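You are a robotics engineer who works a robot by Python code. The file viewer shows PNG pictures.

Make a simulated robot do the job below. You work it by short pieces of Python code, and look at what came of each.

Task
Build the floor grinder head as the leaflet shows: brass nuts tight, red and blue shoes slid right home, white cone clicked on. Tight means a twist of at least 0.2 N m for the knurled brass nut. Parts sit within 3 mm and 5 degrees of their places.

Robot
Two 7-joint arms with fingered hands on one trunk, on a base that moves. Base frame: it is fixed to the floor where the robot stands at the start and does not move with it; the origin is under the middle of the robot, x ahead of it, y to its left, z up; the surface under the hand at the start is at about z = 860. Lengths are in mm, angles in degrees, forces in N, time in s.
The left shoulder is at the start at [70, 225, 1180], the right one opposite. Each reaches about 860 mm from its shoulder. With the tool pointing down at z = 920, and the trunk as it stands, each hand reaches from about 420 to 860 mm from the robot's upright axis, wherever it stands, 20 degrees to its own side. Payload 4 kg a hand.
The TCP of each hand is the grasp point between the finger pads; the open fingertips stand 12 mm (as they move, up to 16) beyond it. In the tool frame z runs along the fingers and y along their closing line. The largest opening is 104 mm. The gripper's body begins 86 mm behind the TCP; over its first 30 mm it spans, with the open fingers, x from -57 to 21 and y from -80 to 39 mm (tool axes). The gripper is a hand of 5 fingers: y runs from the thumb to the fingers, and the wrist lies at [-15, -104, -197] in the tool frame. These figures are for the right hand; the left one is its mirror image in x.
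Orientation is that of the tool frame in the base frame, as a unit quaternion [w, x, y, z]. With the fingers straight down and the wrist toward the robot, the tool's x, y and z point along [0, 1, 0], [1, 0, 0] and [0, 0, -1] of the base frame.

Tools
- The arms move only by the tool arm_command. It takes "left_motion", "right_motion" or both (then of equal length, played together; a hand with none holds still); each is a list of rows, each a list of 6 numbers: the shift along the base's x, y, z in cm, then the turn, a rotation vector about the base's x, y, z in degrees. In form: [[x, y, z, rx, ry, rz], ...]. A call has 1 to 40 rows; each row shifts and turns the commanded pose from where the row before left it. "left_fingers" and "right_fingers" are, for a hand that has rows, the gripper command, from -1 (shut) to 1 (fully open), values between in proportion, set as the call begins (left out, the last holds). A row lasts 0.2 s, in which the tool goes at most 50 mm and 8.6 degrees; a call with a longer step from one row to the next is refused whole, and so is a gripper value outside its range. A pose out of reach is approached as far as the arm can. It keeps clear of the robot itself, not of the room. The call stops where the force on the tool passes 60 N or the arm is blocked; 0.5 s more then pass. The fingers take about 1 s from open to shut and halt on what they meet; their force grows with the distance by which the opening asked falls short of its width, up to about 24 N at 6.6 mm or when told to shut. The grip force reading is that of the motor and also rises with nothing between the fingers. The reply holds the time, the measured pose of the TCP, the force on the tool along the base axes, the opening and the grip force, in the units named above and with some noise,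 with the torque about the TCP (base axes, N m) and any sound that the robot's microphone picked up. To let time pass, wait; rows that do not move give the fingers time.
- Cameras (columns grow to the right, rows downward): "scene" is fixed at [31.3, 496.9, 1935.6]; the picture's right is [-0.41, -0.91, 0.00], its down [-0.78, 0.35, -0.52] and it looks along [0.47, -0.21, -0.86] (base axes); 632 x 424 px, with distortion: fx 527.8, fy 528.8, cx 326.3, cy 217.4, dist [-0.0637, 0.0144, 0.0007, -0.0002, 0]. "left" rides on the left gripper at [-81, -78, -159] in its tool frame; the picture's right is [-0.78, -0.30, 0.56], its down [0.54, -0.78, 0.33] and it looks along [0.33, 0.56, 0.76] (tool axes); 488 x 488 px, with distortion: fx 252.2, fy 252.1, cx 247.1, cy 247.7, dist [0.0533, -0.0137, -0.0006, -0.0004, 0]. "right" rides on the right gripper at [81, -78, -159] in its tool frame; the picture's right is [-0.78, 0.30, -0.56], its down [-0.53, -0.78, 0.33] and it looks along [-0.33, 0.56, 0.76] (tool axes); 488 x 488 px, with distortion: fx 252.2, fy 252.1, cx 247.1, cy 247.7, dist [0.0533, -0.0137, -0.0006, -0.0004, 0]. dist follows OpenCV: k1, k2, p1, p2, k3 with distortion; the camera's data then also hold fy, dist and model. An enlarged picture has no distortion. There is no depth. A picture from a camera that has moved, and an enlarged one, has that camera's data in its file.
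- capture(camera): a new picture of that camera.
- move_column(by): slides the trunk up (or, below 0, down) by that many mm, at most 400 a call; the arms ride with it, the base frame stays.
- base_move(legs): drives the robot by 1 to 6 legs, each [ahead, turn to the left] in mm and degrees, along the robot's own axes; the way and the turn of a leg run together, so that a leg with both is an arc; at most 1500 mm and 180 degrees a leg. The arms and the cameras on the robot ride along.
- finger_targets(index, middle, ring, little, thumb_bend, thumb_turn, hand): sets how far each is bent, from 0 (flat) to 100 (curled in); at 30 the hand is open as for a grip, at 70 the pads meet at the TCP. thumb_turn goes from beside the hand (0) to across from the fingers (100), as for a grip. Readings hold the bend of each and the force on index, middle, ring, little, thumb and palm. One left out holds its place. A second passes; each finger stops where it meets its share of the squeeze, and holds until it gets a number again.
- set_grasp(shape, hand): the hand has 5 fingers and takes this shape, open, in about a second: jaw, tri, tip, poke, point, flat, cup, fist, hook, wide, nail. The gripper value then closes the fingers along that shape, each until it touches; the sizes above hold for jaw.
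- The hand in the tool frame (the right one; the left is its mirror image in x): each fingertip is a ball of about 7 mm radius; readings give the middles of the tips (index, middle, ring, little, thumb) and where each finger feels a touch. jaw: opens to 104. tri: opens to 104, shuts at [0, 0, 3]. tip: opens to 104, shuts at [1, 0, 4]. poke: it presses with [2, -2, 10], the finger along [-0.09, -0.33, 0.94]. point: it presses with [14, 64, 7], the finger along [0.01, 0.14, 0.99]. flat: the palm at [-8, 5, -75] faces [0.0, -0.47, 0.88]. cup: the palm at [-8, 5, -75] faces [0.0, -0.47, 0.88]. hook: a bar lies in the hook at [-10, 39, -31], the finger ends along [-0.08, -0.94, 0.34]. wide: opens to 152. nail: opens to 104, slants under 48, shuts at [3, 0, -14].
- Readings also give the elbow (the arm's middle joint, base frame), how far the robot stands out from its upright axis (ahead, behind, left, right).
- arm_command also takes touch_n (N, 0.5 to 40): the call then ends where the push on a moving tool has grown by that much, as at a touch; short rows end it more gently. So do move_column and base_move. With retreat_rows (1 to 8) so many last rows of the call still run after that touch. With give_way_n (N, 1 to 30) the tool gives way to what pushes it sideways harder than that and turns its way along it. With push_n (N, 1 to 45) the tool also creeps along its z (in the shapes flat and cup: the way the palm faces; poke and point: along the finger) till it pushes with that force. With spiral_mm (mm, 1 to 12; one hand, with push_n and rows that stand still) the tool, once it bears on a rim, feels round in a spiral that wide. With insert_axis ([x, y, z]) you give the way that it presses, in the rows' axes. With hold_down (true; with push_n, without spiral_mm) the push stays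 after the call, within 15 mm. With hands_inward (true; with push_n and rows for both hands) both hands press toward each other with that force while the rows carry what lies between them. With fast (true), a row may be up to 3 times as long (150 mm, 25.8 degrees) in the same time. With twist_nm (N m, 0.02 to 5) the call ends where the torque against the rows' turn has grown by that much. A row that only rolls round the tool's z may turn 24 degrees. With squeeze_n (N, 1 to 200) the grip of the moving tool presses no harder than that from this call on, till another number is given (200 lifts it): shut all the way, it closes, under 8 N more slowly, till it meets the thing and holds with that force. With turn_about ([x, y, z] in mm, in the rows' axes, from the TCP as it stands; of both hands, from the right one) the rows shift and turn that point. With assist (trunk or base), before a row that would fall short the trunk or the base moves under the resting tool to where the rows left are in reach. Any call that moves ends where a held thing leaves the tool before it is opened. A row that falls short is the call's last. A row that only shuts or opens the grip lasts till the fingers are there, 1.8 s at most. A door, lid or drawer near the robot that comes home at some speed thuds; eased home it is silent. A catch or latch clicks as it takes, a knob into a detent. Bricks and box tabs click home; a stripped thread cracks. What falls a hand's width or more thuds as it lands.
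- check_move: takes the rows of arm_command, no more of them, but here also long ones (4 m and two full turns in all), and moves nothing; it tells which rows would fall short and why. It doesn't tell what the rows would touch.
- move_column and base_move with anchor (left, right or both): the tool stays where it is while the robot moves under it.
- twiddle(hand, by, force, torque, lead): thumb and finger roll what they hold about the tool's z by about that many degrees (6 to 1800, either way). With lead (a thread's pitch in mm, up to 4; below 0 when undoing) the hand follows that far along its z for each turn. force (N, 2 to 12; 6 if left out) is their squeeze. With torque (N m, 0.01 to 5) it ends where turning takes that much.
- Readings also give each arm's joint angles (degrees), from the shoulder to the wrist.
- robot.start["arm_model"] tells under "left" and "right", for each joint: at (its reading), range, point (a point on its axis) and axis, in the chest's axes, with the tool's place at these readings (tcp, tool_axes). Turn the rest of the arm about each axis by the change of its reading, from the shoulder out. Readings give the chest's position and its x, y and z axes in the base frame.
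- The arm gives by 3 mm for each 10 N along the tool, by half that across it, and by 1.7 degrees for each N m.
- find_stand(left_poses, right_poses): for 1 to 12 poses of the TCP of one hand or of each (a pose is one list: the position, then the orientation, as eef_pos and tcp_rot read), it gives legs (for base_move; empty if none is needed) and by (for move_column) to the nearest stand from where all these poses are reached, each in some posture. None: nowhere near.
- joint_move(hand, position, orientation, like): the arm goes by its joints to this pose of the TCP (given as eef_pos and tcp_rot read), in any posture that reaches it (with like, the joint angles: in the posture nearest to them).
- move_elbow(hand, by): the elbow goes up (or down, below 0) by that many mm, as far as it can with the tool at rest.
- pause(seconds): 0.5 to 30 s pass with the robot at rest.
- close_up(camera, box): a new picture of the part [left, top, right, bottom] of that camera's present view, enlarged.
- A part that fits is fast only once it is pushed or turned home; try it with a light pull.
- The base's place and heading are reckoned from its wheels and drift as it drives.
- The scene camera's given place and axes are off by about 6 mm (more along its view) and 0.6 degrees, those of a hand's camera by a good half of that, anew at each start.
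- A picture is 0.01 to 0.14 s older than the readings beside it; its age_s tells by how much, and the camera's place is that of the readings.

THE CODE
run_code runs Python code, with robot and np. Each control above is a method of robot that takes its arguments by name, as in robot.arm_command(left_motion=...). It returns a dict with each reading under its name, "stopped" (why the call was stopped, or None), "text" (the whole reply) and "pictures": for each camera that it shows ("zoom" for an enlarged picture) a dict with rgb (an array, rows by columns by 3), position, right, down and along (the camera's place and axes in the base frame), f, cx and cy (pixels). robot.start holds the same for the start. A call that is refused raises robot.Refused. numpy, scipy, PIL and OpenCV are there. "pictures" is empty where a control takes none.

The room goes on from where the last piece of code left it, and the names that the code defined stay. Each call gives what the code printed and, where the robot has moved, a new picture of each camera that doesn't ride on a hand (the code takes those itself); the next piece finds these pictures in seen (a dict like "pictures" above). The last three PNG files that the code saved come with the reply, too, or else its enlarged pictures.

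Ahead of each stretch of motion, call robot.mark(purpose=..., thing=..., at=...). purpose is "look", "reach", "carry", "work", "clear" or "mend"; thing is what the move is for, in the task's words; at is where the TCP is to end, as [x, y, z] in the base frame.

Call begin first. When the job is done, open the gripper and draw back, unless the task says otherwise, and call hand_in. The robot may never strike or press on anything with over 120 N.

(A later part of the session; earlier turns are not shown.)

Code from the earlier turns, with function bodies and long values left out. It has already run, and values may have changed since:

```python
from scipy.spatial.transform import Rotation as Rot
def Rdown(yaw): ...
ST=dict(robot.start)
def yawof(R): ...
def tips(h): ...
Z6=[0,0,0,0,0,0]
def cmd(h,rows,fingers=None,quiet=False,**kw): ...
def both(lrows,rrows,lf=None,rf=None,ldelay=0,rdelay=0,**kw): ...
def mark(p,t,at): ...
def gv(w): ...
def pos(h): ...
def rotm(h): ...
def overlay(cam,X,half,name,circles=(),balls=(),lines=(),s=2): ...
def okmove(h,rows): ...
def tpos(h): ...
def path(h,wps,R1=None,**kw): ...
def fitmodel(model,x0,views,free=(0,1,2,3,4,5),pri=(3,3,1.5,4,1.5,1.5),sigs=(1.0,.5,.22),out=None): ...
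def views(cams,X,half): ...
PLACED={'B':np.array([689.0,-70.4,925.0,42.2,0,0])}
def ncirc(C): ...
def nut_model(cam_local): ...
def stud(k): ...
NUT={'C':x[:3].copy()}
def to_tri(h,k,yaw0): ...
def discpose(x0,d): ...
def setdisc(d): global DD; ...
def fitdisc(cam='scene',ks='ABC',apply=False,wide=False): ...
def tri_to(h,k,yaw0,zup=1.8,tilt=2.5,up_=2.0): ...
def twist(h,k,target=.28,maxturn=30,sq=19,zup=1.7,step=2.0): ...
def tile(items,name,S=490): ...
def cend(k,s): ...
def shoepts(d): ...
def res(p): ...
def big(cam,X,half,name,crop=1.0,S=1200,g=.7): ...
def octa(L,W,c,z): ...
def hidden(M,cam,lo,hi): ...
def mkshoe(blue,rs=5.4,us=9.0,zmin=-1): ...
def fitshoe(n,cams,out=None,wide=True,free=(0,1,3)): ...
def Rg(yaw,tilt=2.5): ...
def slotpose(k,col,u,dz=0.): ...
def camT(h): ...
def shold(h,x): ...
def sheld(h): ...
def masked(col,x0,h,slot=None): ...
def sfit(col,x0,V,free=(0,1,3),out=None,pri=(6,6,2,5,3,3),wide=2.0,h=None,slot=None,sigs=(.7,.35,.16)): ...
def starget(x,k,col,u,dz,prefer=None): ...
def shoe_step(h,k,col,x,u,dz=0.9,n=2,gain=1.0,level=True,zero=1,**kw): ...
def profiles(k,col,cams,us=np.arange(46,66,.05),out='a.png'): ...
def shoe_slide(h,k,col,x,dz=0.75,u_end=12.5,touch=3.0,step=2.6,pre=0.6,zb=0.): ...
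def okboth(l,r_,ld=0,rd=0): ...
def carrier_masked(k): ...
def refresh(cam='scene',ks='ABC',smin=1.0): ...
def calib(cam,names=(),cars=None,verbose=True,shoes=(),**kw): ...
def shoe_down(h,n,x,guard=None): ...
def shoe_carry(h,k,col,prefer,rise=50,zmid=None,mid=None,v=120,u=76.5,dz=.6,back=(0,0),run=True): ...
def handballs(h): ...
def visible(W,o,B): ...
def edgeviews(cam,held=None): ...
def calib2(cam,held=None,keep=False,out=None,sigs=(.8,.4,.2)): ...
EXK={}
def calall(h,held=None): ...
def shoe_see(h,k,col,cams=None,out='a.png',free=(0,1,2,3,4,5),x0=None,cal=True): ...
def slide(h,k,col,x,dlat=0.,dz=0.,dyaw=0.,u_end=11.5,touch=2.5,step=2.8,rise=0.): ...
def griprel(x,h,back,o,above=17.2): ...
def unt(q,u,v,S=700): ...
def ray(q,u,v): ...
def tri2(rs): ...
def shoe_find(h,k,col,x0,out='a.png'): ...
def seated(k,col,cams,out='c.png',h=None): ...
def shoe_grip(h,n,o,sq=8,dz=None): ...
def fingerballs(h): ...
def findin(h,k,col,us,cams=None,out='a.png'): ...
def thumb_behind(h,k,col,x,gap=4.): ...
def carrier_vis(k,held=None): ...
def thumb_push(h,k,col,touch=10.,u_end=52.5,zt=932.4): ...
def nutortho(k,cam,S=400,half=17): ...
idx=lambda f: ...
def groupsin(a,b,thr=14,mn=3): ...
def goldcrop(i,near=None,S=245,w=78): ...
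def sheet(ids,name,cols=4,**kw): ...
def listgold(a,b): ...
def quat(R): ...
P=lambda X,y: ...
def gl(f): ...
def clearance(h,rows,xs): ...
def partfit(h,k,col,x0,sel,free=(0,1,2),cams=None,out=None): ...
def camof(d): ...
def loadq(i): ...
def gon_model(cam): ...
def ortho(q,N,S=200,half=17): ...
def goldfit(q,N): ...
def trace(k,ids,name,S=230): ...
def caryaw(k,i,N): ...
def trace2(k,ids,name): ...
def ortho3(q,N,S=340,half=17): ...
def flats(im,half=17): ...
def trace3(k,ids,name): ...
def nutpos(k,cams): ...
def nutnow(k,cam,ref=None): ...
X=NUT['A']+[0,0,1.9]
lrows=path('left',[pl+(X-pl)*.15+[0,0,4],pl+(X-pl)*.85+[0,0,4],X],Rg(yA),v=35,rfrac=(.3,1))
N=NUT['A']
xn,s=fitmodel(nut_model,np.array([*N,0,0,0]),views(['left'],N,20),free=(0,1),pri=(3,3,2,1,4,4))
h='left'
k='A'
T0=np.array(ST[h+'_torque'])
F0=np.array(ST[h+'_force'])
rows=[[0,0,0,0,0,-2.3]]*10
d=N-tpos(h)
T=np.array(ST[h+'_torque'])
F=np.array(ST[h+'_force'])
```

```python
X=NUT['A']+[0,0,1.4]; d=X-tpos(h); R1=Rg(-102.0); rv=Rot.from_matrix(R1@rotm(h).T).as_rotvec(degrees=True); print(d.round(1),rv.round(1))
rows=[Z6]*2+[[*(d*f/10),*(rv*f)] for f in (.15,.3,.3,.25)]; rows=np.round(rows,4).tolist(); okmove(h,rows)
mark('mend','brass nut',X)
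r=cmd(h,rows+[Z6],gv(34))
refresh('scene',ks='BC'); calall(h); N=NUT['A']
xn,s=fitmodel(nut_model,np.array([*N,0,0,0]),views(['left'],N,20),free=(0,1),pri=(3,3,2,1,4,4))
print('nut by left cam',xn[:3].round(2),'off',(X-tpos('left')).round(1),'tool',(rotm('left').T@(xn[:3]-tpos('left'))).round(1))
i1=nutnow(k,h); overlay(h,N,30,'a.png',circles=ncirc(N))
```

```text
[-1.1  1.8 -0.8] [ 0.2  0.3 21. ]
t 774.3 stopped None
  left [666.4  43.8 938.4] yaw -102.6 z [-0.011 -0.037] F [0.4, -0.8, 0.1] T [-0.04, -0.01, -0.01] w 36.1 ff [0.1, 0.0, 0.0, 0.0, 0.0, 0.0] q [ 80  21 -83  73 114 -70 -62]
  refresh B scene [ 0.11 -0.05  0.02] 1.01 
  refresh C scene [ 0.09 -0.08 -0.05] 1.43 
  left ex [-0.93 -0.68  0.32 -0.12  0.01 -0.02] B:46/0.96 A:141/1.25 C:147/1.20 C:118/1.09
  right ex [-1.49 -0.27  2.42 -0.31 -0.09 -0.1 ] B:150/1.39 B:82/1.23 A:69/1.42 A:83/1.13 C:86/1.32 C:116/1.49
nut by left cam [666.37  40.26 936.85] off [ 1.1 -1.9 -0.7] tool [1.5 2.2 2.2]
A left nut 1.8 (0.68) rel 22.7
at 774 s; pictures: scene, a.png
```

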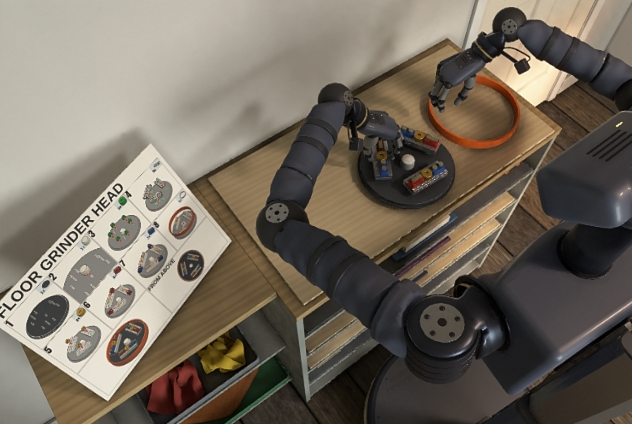

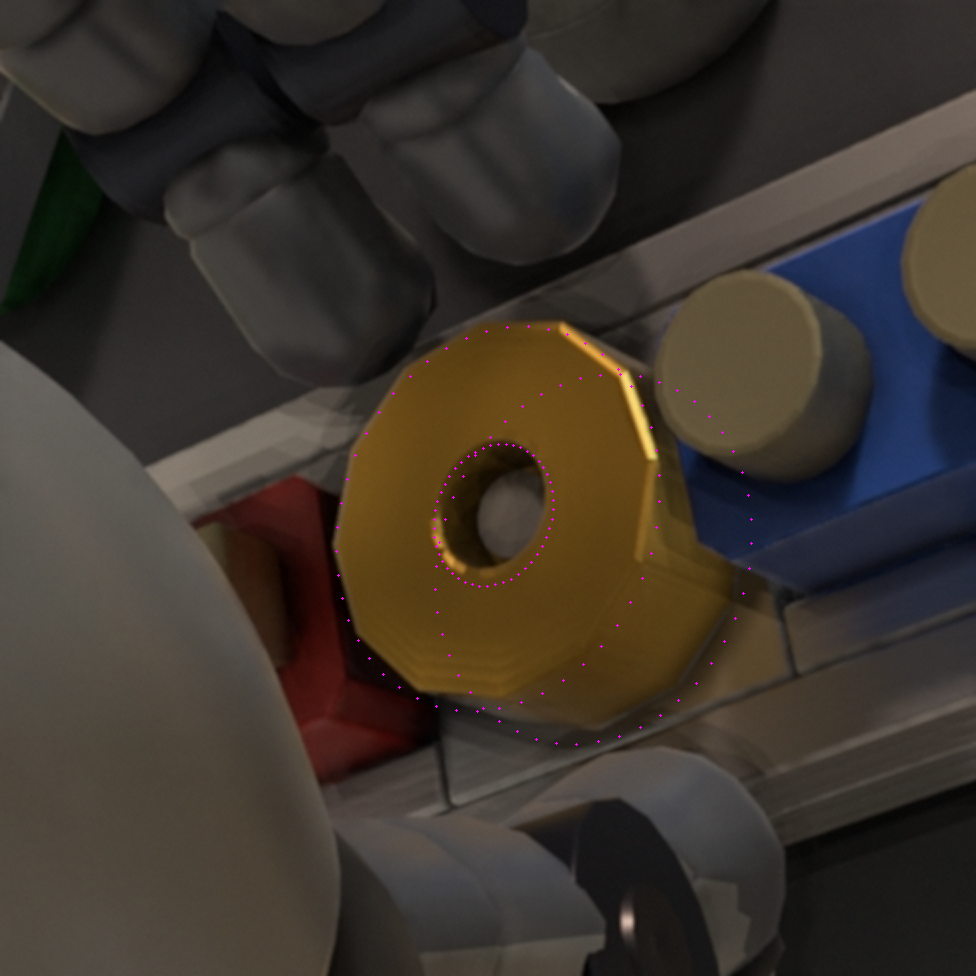

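```python
mark('mend','brass nut',X)
r=cmd(h,[[.05,-.1,-.04,0,0,0],[.02,-.05,-.02,0,0,0]]+[Z6]*9,-1,squeeze_n=22); T0=np.array(ST[h+'_torque']); F0=np.array(ST[h+'_force'])
if np.linalg.norm(F0)>6: raise Exception('side load')
calall(h); e=rotm(h).T@(N-tpos(h)); print('tool',e.round(1))
if np.hypot(*e[:2])>1.8: raise Exception('off centre')
rows=[[0,0,0,0,0,-2.0]]*10; okmove(h,rows)
r=cmd(h,rows,twist_nm=.28)
calall(h); d=N-tpos(h); T=np.array(ST[h+'_torque']); F=np.array(ST[h+'_force'])
print('tool',(rotm(h).T@d).round(1),'Tz about the nut %.3f'%(T[2]-np.cross(d/1000,F)[2]),'T0',T0)
refresh('scene',ks='BC'); i1=nutnow(k,h); overlay(h,N,30,'a.png',circles=ncirc(N))
```

```text
t 776.6 stopped None
  left [666.5  42.5 937.5] yaw -102.6 z [-0.01  -0.038] F [-0.8, 1.6, -0.2] T [0.06, -0.03, 0.03] w 18.1 ff [6.8, 8.7, 0.1, 0.0, 16.4, 0.0] q [ 80  21 -83  73 114 -70 -62]
  | left_mean force: [-0.32, 0.13, 0.18]
  | left_touch: [[-6.8, 10.6, 2.9], [8.0, 12.1, 2.5], -, -, [1.6, -11.5, 3.2]]
  | right_mean force: [0.0, 0.19, -0.16]
  left ex [ 0.   -1.08  0.16  0.07  0.03 -0.07] B:54/1.01 A:135/1.29 C:147/1.21 C:118/1.06
  right ex [-0.58 -0.77  1.76 -0.18  0.09 -0.04] B:150/1.40 B:82/1.33 A:79/1.46 A:91/1.29 C:86/1.33 C:116/1.47
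tool [0.4 0.5 0.7]
t 779.0 stopped None
  left [667.5  41.4 936.9] yaw -122.1 z [-0.026 -0.029] F [3.6, -1.8, 0.1] T [-0.01, -0.02, 0.19] w 17.4 ff [9.3, 11.6, 0.0, 0.0, 18.4, 0.0] q [ 81  13 -82  59 119 -85 -82]
  | left_touch: [[-6.7, 13.6, 3.6], [6.4, 9.6, 4.7], -, -, [-2.2, -11.0, 2.0]]
  left ex [ 0.41 -1.07  0.69  0.02 -0.    0.02] A:103/1.33 A:45/0.81 C:150/1.21 C:99/1.00
  right ex [ 0.19  0.45  1.2  -0.2   0.09 -0.02] B:150/1.39 B:83/1.27 A:79/1.46 A:92/1.28 C:86/1.37 C:116/1.50
tool [-1.5  0.3  0.7] Tz about the nut 0.189 T0 [ 0.06 -0.03  0.03]
  refresh B scene [-0.1   0.08 -0.02] 1.01 
  refresh C scene [-0.11  0.07  0.05] 1.43 
A left nut 2.1 (0.53) rel 22.9
at 779 s; pictures: scene, a.png
```

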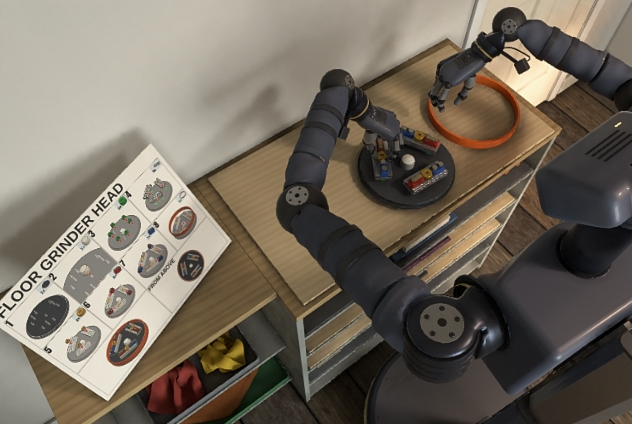

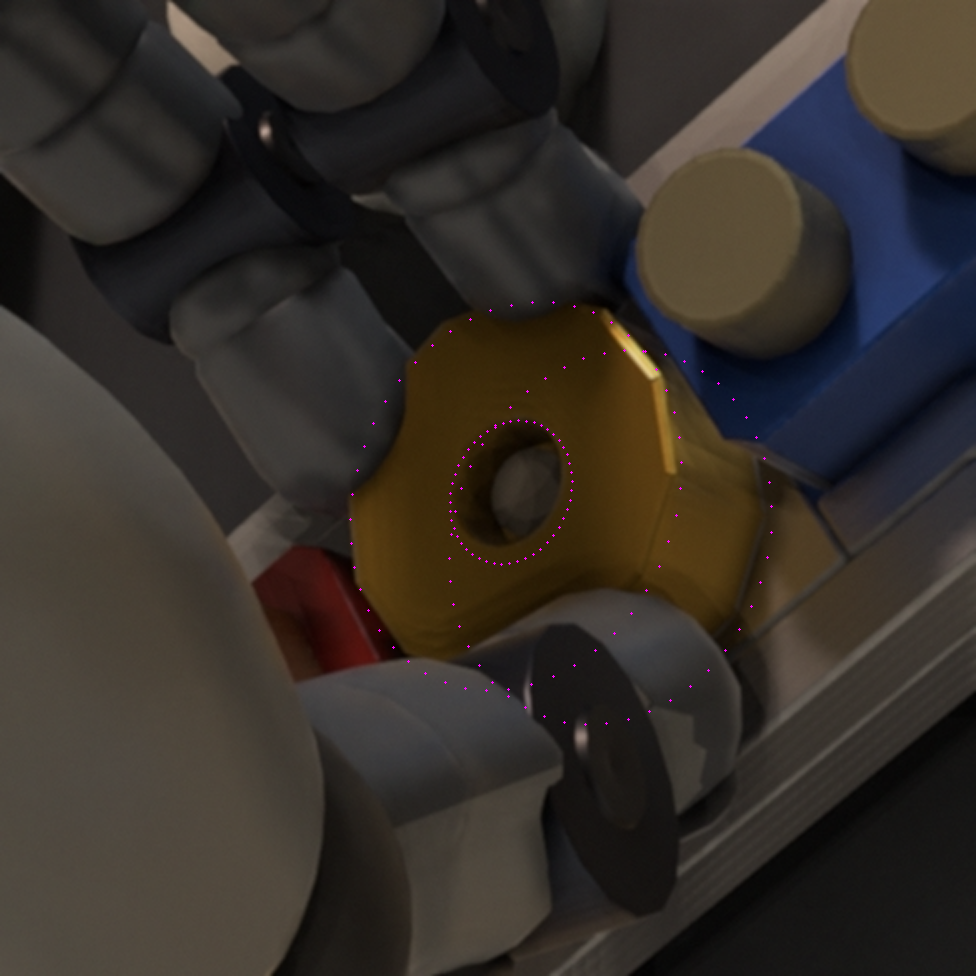

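```python
rows=[[0,0,0,0,0,-1.5]]*6; okmove(h,rows)
r=cmd(h,rows,twist_nm=.11)
calall(h); d=N-tpos(h); T=np.array(ST[h+'_torque']); F=np.array(ST[h+'_force'])
print('tool',(rotm(h).T@d).round(1),'Tz about the nut %.3f'%(T[2]-np.cross(d/1000,F)[2]))
refresh('scene',ks='BC'); i1=nutnow(k,h); overlay(h,N,30,'a.png',circles=ncirc(N))
xt,o=slotpose('A','b',0); lat=np.cross([0,0,1],o); print(((tips(h)-pos(h)+tpos(h)-N)@np.stack([o,lat,[0,0,1]],1))[[0,1,4]].round(1))
```

```text
t 780.9 stopped stopped in row 6 (left hand): the torque grew by the amount asked; the commanded pose is now the measured one
  left [668.7  40.4 937.3] yaw -129.9 z [-0.024 -0.038] F [2.6, 0.0, 0.7] T [-0.01, 0.0, 0.21] w 17.5 ff [11.7, 16.4, 0.0, 0.0, 20.0, 0.0] q [ 82  10 -82  54 119 -91 -91]
  | left_touch: [[-6.9, 13.8, 4.0], [6.3, 10.0, 6.0], -, -, [-1.2, -9.8, 2.5]]
  | stopped in row 6 (left hand): the torque grew by the amount asked; the commanded pose is now the measured one
  left ex [ 0.23 -0.79  0.5   0.15  0.   -0.06] A:102/1.35 A:65/1.11 C:150/1.18 C:77/1.01
  right ex [-0.52  0.86  1.48 -0.25  0.02 -0.04] B:150/1.38 B:83/1.28 A:79/1.44 A:92/1.35 C:86/1.36 C:116/1.53
tool [-2.3  0.7  0.7] Tz about the nut 0.212
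  refresh B scene [-0.06  0.    0.05] 0.99 not taken
  refresh C scene [-0.04 -0.01  0.01] 1.43 
A left nut 1.4 (0.41) rel 22.2
[[ 12.   13.6  -2.1]
 [ -8.1  15.1  -1.9]
 [ -6.3 -14.1  -1.9]]
at 781 s; pictures: scene, a.png
```

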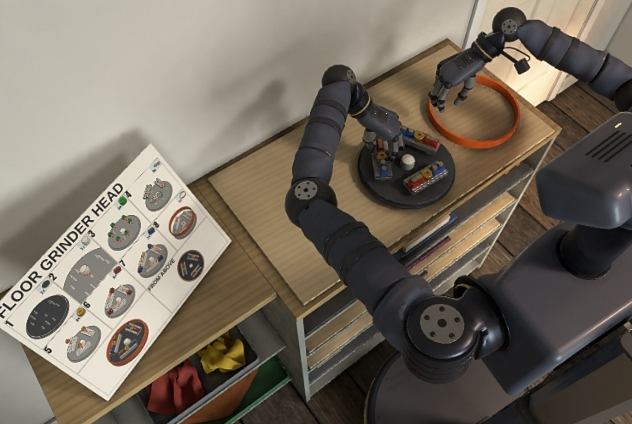

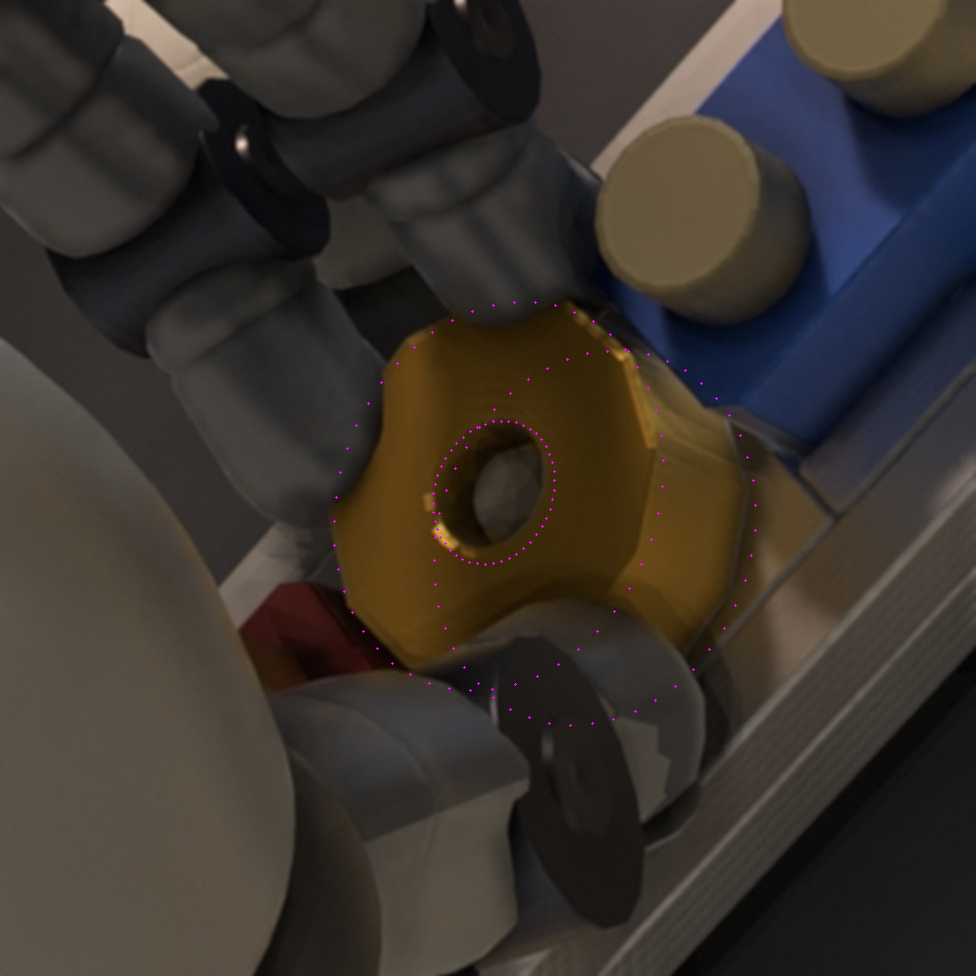

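```python
mark('clear','brass nut',tpos(h)+[0,0,30])
r=cmd(h,[[0,0,0,0,0,3]]*2+[[0,0,.05,0,0,3]]*2,gv(35))
refresh('scene',ks='BC'); calall(h); i1=nutnow('A',h)
seated('A','b',['scene','left','right'],h='left',out='a.png')
pl=tpos('left'); HL=np.array([742,42,992.])
lrows=path('left',[pl+[0,0,26],pl+[25,5,48],HL],Rg(-88),v=85,rfrac=(.15,.95))
pr=tpos('right'); XC=NUT['C']+[0,0,13]; yC=PLACED['C'][3]+90+11.5
rrows=path('right',[(pr+XC)/2+[-5,-18,20],XC+[0,-3,12],XC],Rg(yC),v=95,rfrac=(0,.85)); print(len(lrows),len(rrows)); okboth(lrows,rrows,0,2)
```

```text
t 782.1 stopped None
  left [667.4  41.3 938.9] yaw -118.2 z [-0.016 -0.039] F [-0.2, 0.9, 0.6] T [0.01, -0.04, 0.0] w 34.6 ff [0.1, 0.1, 0.0, 0.0, 0.1, 0.1] q [ 80  15 -81  63 117 -82 -78]
  refresh B scene [-0.28 -0.22  0.22] 1.01 
  refresh C scene [ 0.1  -0.1  -0.04] 1.42 
  left ex [-0.39 -0.98 -0.41 -0.04 -0.06 -0.04] A:135/1.25 C:150/1.20 C:117/1.04
  right ex [-2.32  0.16  0.65 -0.14 -0.06 -0.05] B:150/1.44 B:83/1.38 A:62/1.37 A:85/1.15 C:86/1.39 C:116/1.56
A left nut 1.7 (0.70) rel 22.6
A b ['scene', 'left', 'right'] short of home 0.71 lat -0.49 z 1.23 yaw -0.1 score 0.91
7 12
at 782 s; pictures: scene, a.png
```

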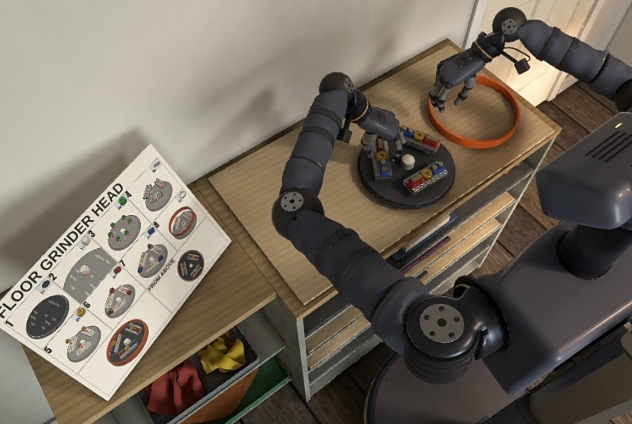

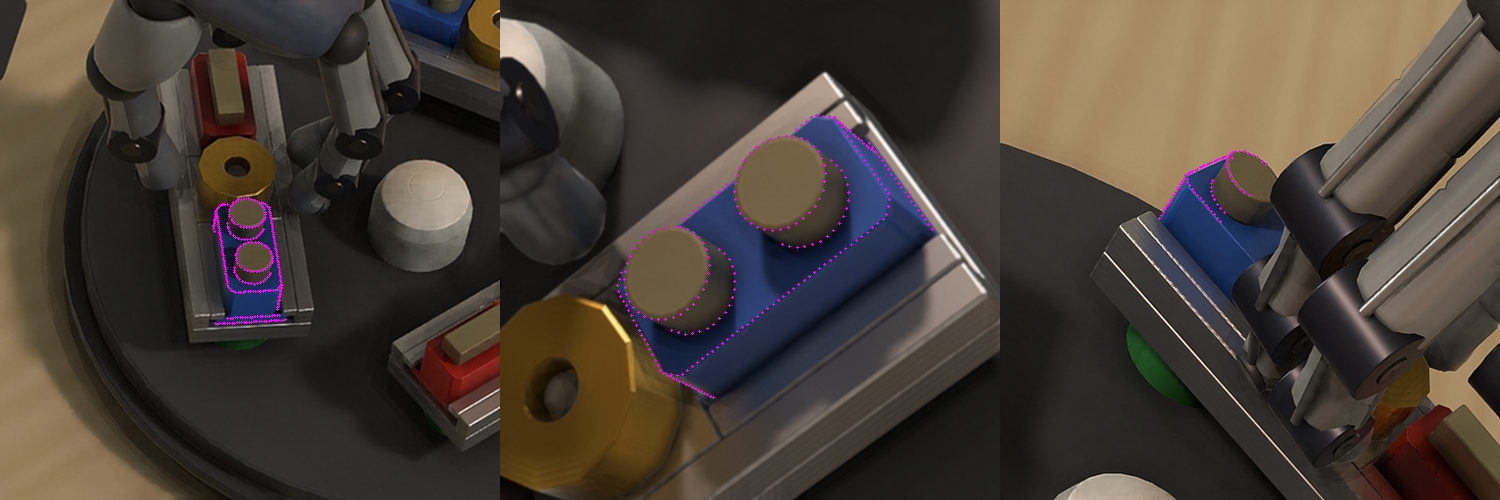

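```python
xt,o=slotpose('A','b',14); big('left',xt[:3]+[0,0,8],14,'a.png',S=900,g=.5)
xt,o=slotpose('A','b',50); big('left',xt[:3]+[0,0,4],18,'b.png',S=900,g=.5)
refresh('scene',ks='A',smin=.8)
seated('A','b',['scene','left','right'],h='left',out=None); seated('A','r',['scene','right'],h='left',out=None);
```

```text
refresh A scene [ 0.05  0.06 -0.17] 1.05 
A b ['scene', 'left', 'right'] short of home 0.74 lat -0.33 z 1.23 yaw 0.2 score 0.91
A r ['scene', 'right'] short of home 0.37 lat 0.48 z 0.90 yaw 0.1 score 1.05
at 782 s; pictures: a.png, b.png
```

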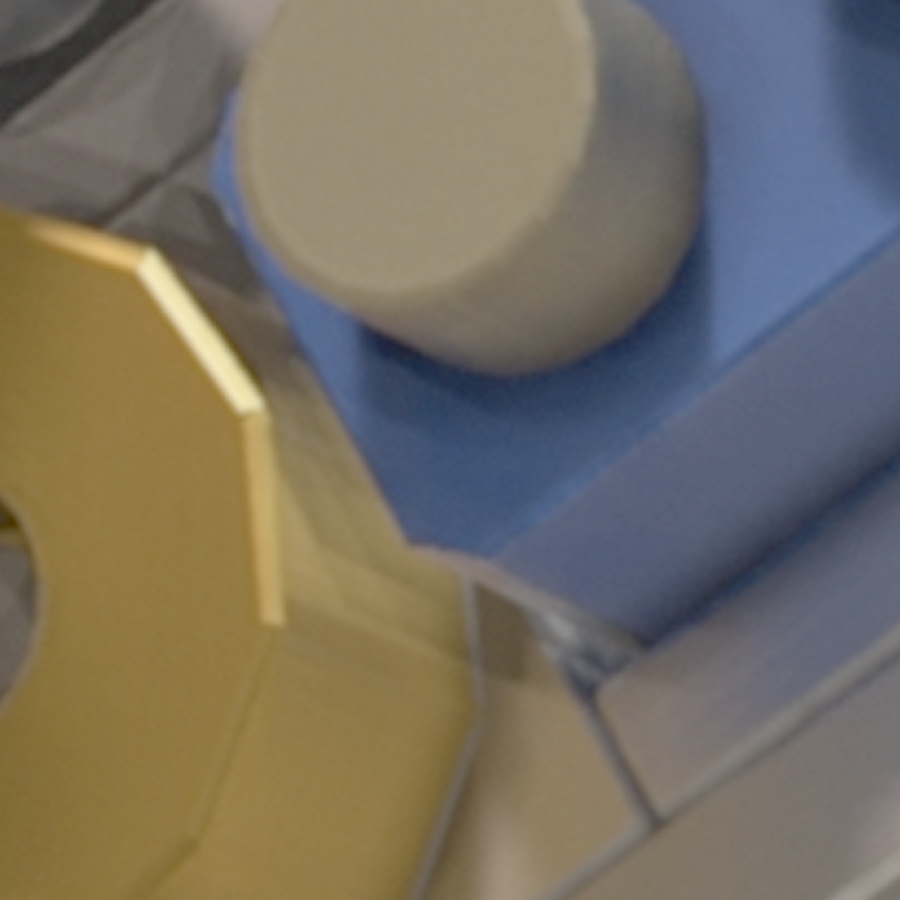

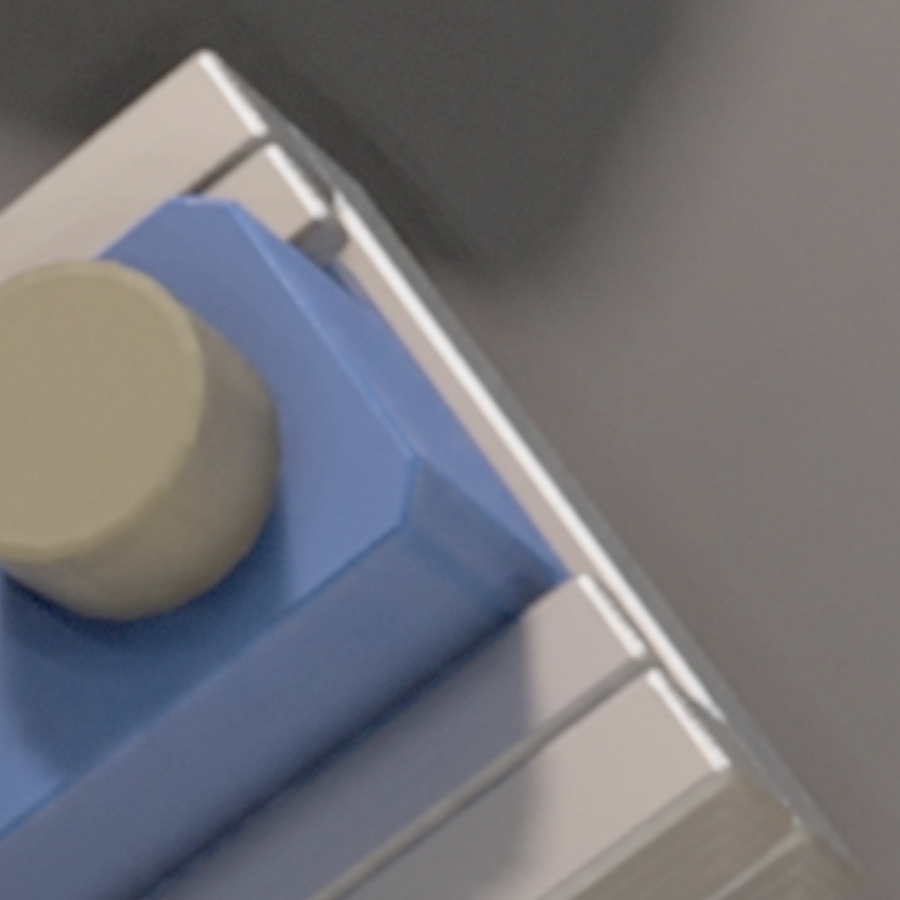

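```python
mark('mend','brass nut',NUT['C']+[0,0,1.5])
r=both(lrows,rrows+[Z6],lf=gv(30),rf=gv(37),rdelay=2)
refresh('scene'); EXK.clear(); calall('right'); h='right'; k='C'
N=nutpos('C',['right']); print('nut',N.round(2),NUT['C'].round(2),'tool',(rotm(h).T@(N-tpos(h))).round(1),tpos(h)); NUT['C']=N
i0=nutnow('C','right'); nutnow('C','left'); overlay('right',N,40,'a.png',circles=ncirc(N))
for kk in 'ABC':
    for c in 'rb': seated(kk,c,['scene','left'],out=None)
```

```text
t 785.3 stopped None
  left [743.5  44.2 992. ] yaw -87.9 z [ 0.001 -0.045] F [-0.4, 0.0, -0.9] T [-0.01, 0.0, -0.03] w 28.2 ff [0.0, 0.0, 0.1, 0.0, 0.0, 0.1] q [ 86  15 -81  57 114 -71 -55]
  right [578.4 -28.4 948.5] yaw 20.6 z [0.041 0.018] F [-0.1, 0.0, 0.5] T [-0.02, -0.04, 0.01] w 34.8 ff [0.0, 0.0, 0.0, 0.0, 0.1, 0.0] q [ 74  41 -82 132  42 -85  74]
  refresh A scene [ 0.06 -0.01  0.04] 1.41 
  refresh B scene [ 0.49  0.28 -0.26] 0.73 not taken
  refresh C scene [0.02 0.01 0.03] 1.18 
  right ex [-1.23  0.03  0.54  0.14  0.01  0.03] B:27/1.00 A:150/1.43 A:115/1.08 C:115/1.64
  left ex [ 0.04  0.2   0.94 -0.1   0.16 -0.09] B:83/0.99 B:122/1.03 A:124/1.31 A:119/1.37 C:130/1.15 C:39/1.23
nut [576.91 -31.05 936.85] [576.55 -30.88 936.85] tool [-2.9 -1.9 12. ] [577.17431887 -27.92566624 948.90978991]
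C right nut 21.5 (0.64) rel 12.5
C left nut 22.3 (0.67) rel 13.3
A r ['scene', 'left'] short of home 0.18 lat 0.48 z 1.04 yaw -0.0 score 1.06
A b ['scene', 'left'] short of home 0.61 lat -0.50 z 1.26 yaw 0.0 score 0.96
B r ['scene', 'left'] short of home 1.85 lat 2.55 z -1.88 yaw 0.2 score 0.50
B b ['scene', 'left'] short of home 0.20 lat 0.17 z 1.58 yaw 0.1 score 0.86
C r ['scene', 'left'] short of home -0.09 lat -0.01 z 0.93 yaw 0.5 score 0.91
C b ['scene', 'left'] short of home 0.38 lat 0.36 z 0.78 yaw -0.3 score 0.63
at 785 s; pictures: scene, a.png
```

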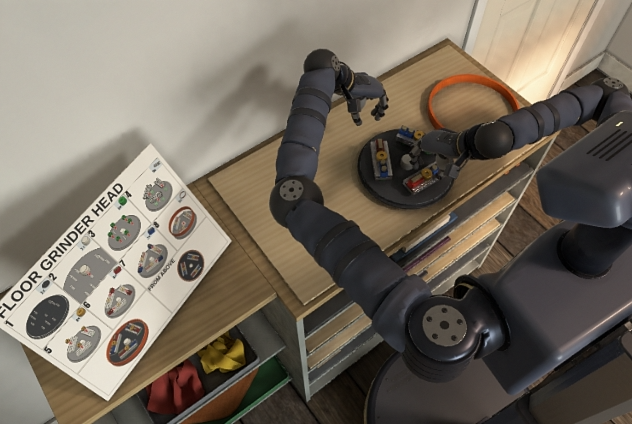

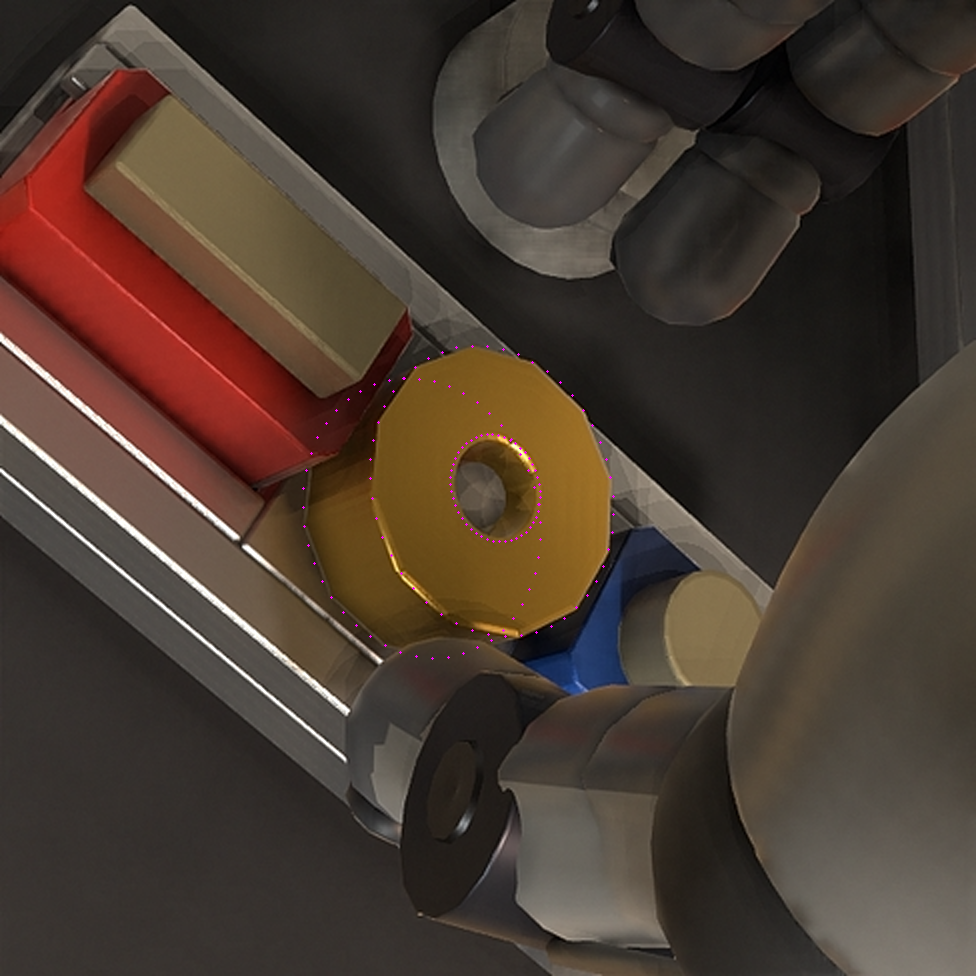

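```python
X=NUT['C']+[0,0,1.5]; d=X-tpos(h); d[:2]*=.7; print(d.round(1))
rows=[[*(np.array([d[0]*a,d[1]*a,d[2]*f])/10).tolist(),0,0,0] for a,f in ((.5,.25),(.35,.35),(.15,.28),(0,.12))]; okmove(h,rows)
r=cmd(h,rows+[Z6])
calall(h); N=nutpos('C',['right']); print('off',(X-tpos(h)).round(1),'tool',(rotm(h).T@(N-tpos(h))).round(1)); overlay(h,N,32,'a.png',circles=ncirc(N))
xt,o=slotpose('C','b',0); lat=np.cross([0,0,1],o); print(((tips(h)-pos(h)+tpos(h)-N)@np.stack([o,lat,[0,0,1]],1))[[0,1,4]].round(1))
```

```text
[ -0.2  -2.2 -10.6]
t 786.4 stopped None
  right [577.6 -31.8 938.6] yaw 20.6 z [0.04  0.019] F [1.0, 0.0, 0.8] T [-0.03, 0.04, -0.03] w 34.8 ff [0.1, 0.0, 0.1, 0.0, 0.0, 0.0] q [ 73  42 -83 132  40 -84  74]
  right ex [-0.84 -0.06  0.2   0.04 -0.04  0.1 ] A:150/1.42 A:99/1.04 C:115/1.60
  left ex [ 0.09  0.37  0.93 -0.12  0.18 -0.1 ] B:84/1.03 B:122/1.05 A:124/1.32 A:119/1.35 C:127/1.12 C:39/1.00
off [-0.   0.5 -0.5] tool [0.4 0.1 2. ]
[[-12.6  24.2  -0.7]
 [  2.7  26.2  -1.2]
 [  6.  -26.3  -3. ]]
at 786 s; pictures: scene, a.png
```

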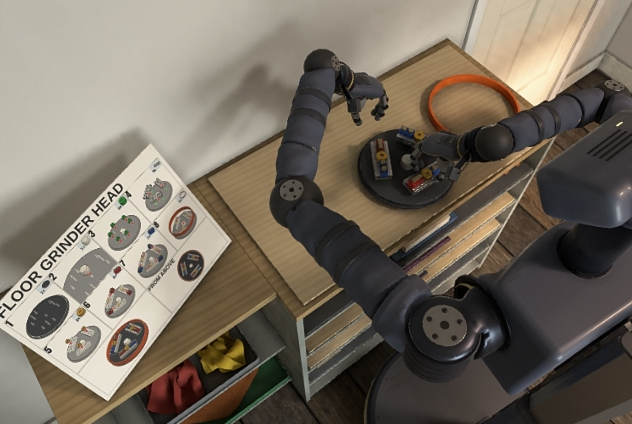

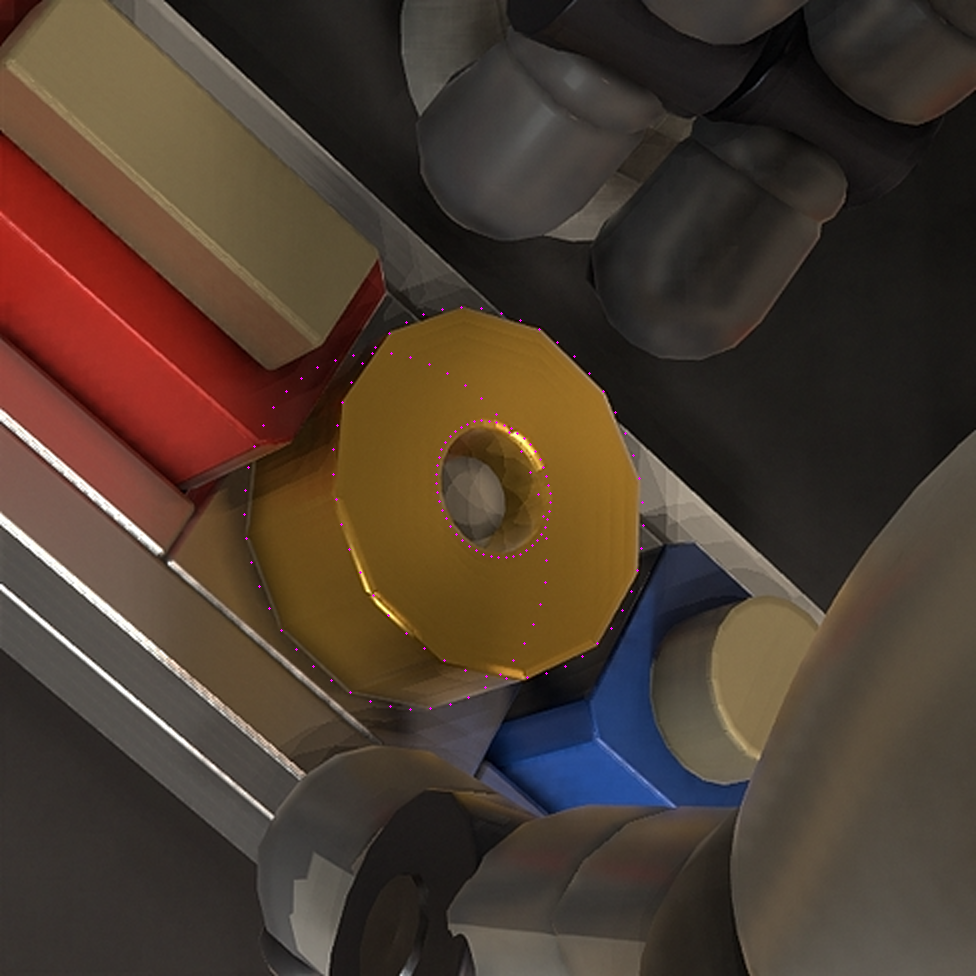

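```python
mark('mend','brass nut',X)
r=cmd(h,[[0,0,-.04,0,0,0]]+[Z6]*9,-1,squeeze_n=21); T0=np.array(ST[h+'_torque']); F0=np.array(ST[h+'_force'])
if np.linalg.norm(F0)>6: raise Exception('side load')
rows=[[0,0,0,0,0,-2.0]]*12; okmove(h,rows)
r=cmd(h,rows,twist_nm=.32)
calall(h); d=N-tpos(h); T=np.array(ST[h+'_torque']); F=np.array(ST[h+'_force'])
print('tool',(rotm(h).T@d).round(1),'Tz about the nut %.3f'%(T[2]-np.cross(d/1000,F)[2]),'T0',T0)
refresh('scene',ks='AC'); i1=nutnow(k,h); overlay(h,N,30,'a.png',circles=ncirc(N))
print(((tips(h)-pos(h)+tpos(h)-N)@np.stack([o,lat,[0,0,1]],1))[[0,1,4]].round(1))
```

```text
t 789.6 stopped None
  right [577.8 -31.8 938.3] yaw 20.5 z [0.04  0.019] F [1.0, -0.6, 1.0] T [0.04, -0.01, -0.01] w 14.1 ff [9.6, 6.6, 0.0, 0.0, 15.9, 0.0] q [ 73  42 -83 132  40 -84  74]
  | left_mean force: [-0.04, 0.08, 0.0]
  | right_mean force: [0.5, -0.72, -0.24]
  | right_touch: [[7.7, 10.9, 4.0], [-5.7, 9.6, 3.9], -, -, [-0.7, -11.7, 3.2]]
t 793.7 stopped stopped in row 12 (right hand): the torque grew by the amount asked; the commanded pose is now the measured one
  right [577.  -32.5 938. ] yaw -1.9 z [0.042 0.003] F [-1.6, -2.4, 0.9] T [0.01, -0.05, 0.31] w 13.3 ff [14.1, 8.9, 0.0, 0.1, 24.5, 0.0] q [  73   33  -83  131   38 -104   95]
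  | right_touch: [[8.1, 10.9, 4.0], [-9.4, 9.9, 5.5], -, -, [0.6, -11.7, 2.9]]
  | stopped in row 12 (right hand): the torque grew by the amount asked; the commanded pose is now the measured one
  right ex [-0.35 -0.75  0.42  0.31  0.04  0.14] B:57/1.03 A:147/1.38 A:118/1.16 C:138/1.61
  left ex [-0.39  0.08  1.26 -0.01  0.12 -0.  ] B:84/1.03 B:122/1.03 A:124/1.28 A:119/1.34 C:134/1.11 C:34/1.31
tool [1.1 0.1 1.1] Tz about the nut 0.309 T0 [ 0.04 -0.01 -0.01]
  refresh A scene [ 0.03 -0.16 -0.07] 1.39 
  refresh C scene [-0.11 -0.03 -0.27] 1.16 
C right nut 15.6 (0.63) rel 6.9
[[ -5.8  15.5  -2.2]
 [ 13.7  10.6  -2.1]
 [ -0.4 -16.6  -1.7]]
at 794 s; pictures: scene, a.png
```

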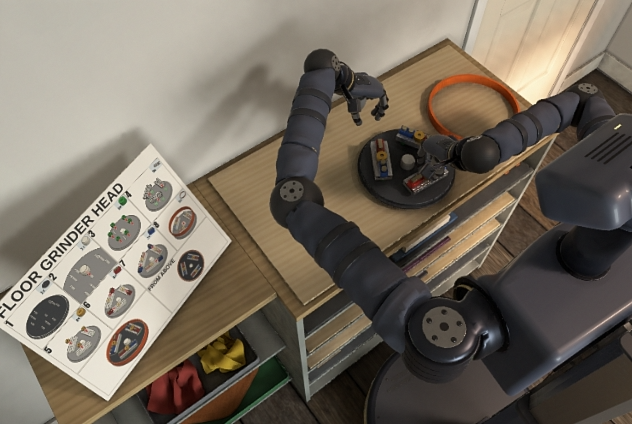

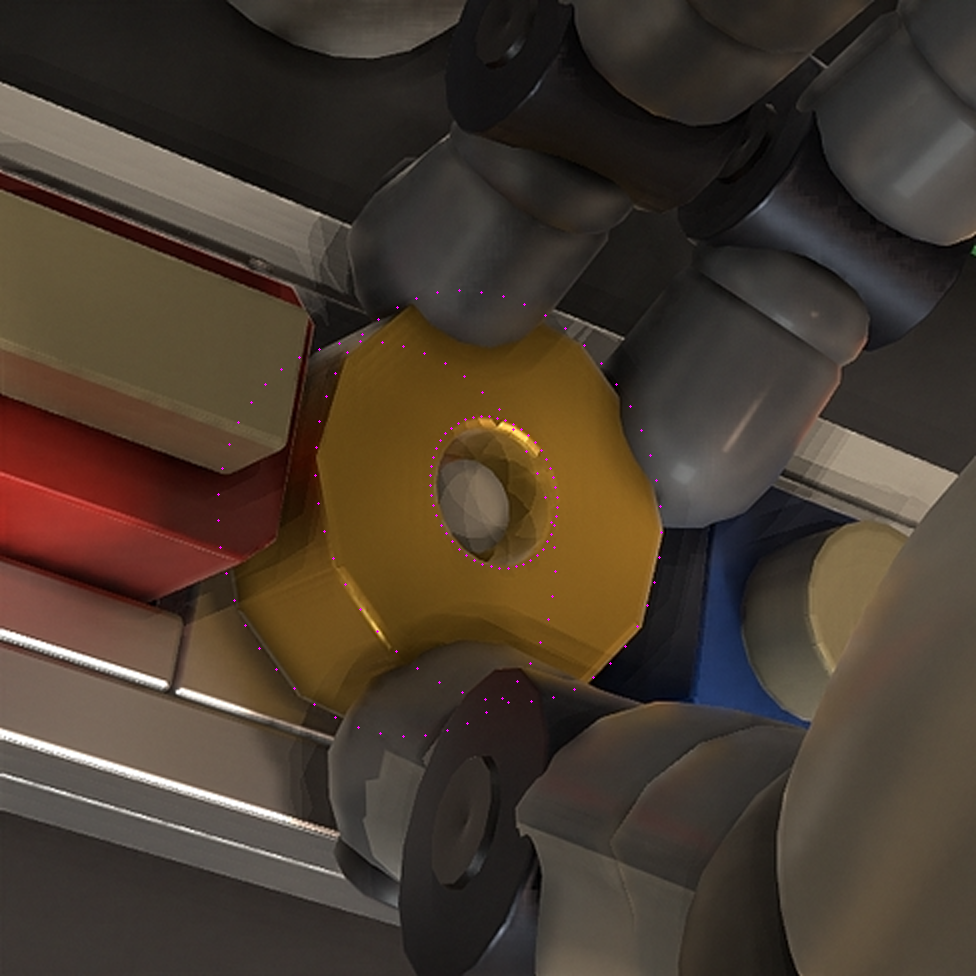

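```python
mark('clear','brass nut',tpos(h))
r=cmd(h,[[0,0,0,0,0,3.5]]*2+[[0,0,.03,0,0,3.5]]*2,gv(35))
refresh('scene',ks='AC'); calall(h); i1=nutnow('C',h)
seated('C','b',['right','left'],h='right',out='a.png'); seated('C','r',['right','left','scene'],h='right',out=None)
xt,o=slotpose('C','b',14); big('right',xt[:3]+[0,0,8],16,'b.png',S=900,g=.5);
```

```text
t 795.0 stopped None
  right [576.1 -33.7 938.1] yaw 11.4 z [0.043 0.009] F [0.6, 0.5, -0.1] T [-0.01, 0.01, -0.02] w 36.1 ff [0.0, 0.1, 0.0, 0.0, 0.0, 0.0] q [ 74  38 -82 132  39 -93  83]
  refresh A scene [ 0.03 -0.01  0.01] 1.39 
  refresh C scene [ 0.12 -0.03  0.22] 1.04 
  right ex [ 0.26  1.02  0.47  0.11  0.06 -0.05] B:34/0.92 A:148/1.42 A:117/1.08 C:142/1.56 C:32/1.50
  left ex [ 0.33 -0.18  1.06 -0.03  0.24 -0.08] B:83/1.04 B:122/1.06 A:124/1.31 A:119/1.37 C:133/1.07 C:39/1.30
C right nut 16.8 (0.70) rel 7.8
C b ['right', 'left'] short of home 3.55 lat -0.53 z 1.31 yaw 0.1 score 0.59
C r ['right', 'left', 'scene'] short of home -0.04 lat -0.05 z 1.12 yaw -0.1 score 0.90
at 795 s; pictures: scene, a.png, b.png
```

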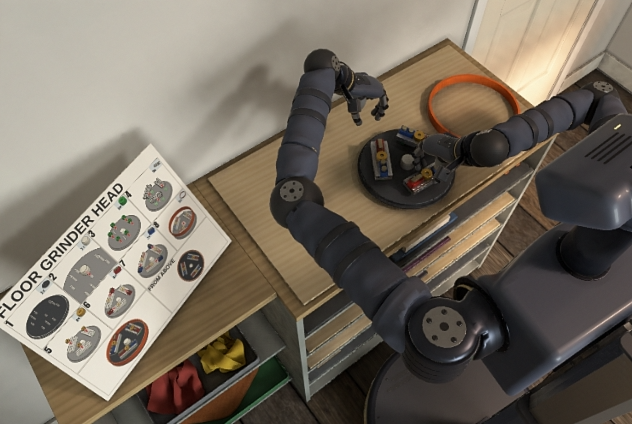

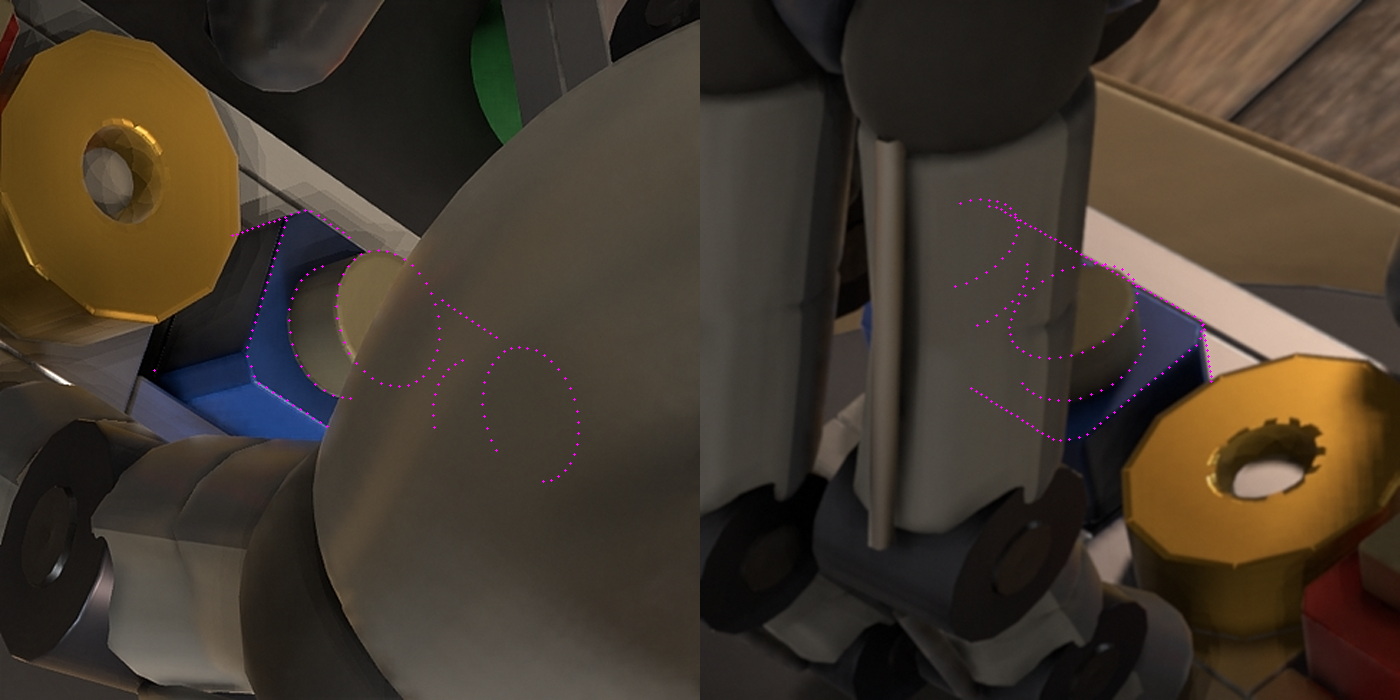

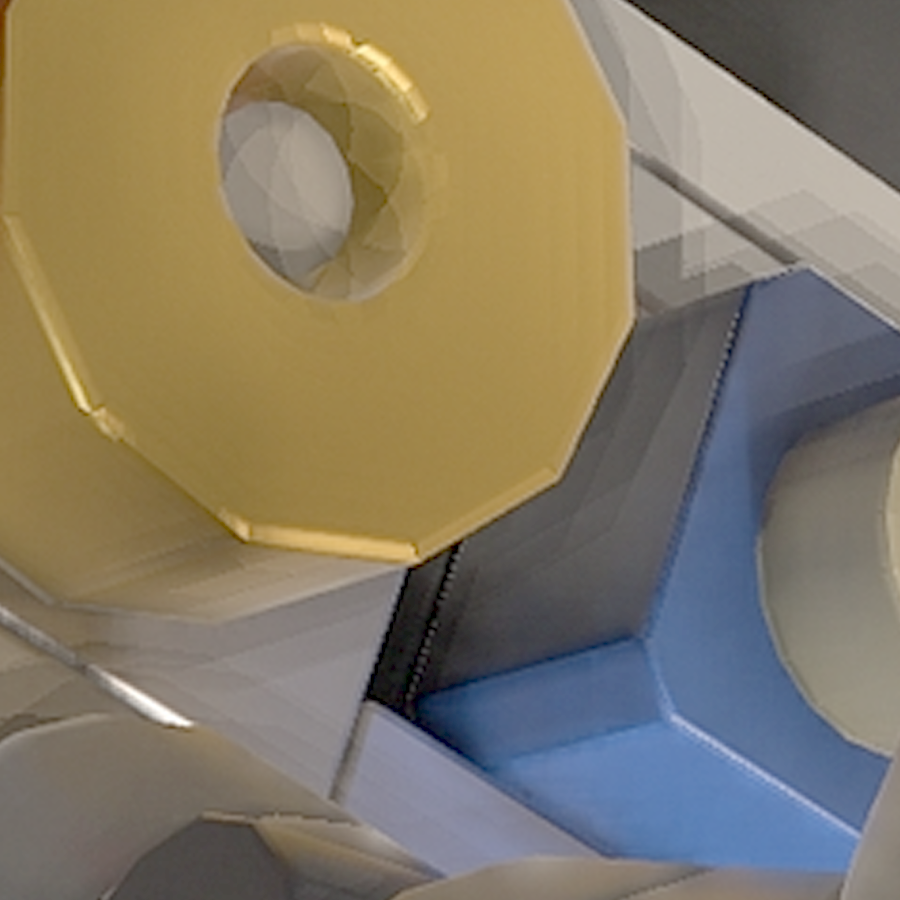

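```python
xs,o=slotpose('C','b',35.3); X=np.array([*xs[:2],937.7])+np.array([*Rdown(8.9)[:2,1],0])*1.0; p=tpos(h)
mark('mend','blue shoe',X)
rows=path(h,[p+(X-p)*.15+[0,0,2.5],p+(X-p)*.85+[0,0,2.5],X],Rg(PLACED['C'][3]+90),v=38); okmove(h,rows)
r=cmd(h,rows+[Z6],gv(31))
calall(h); x=seated('C','b',['right'],h='right',out='a.png')
x0,_=slotpose('C','b',35.3,1.2); x,s=sfit('b',x0,views(['right'],x0[:3]+[0,0,14],28),h=h,slot='C',wide=1,out='a.png')
print('u %.2f'%((x[:3]-slotpose('C','b',0)[0][:3])@o-18),'shoe from TCP',(Rdown(yawof(rotm(h))).T@(x[:3]-tpos(h))).round(1),tpos(h))
```

```text
t 796.5 stopped None
  right [584.  -65.6 938.5] yaw 9.1 z [0.042 0.008] F [-0.3, 0.9, 0.3] T [0.03, 0.0, -0.01] w 31.2 ff [0.0, 0.0, 0.0, 0.0, 0.1, 0.0] q [ 73  44 -81 134  40 -91  82]
  right ex [ 0.21 -0.04  0.66  0.2   0.07  0.1 ] B:33/1.29 B:67/1.06 A:149/1.35 A:99/1.08 C:124/1.80 C:79/1.64
  left ex [-0.03  0.05  1.07 -0.06  0.18 -0.08] B:67/0.98 B:122/1.02 A:124/1.31 A:119/1.40 C:139/1.20 C:74/1.12
C b ['right'] short of home 3.51 lat -0.43 z 1.06 yaw -0.1 score 1.05
u 17.42 shoe from TCP [-1.2 -2.5 20.3] [584.1347464  -64.92401485 938.80552053]
at 796 s; pictures: scene, a.png
```

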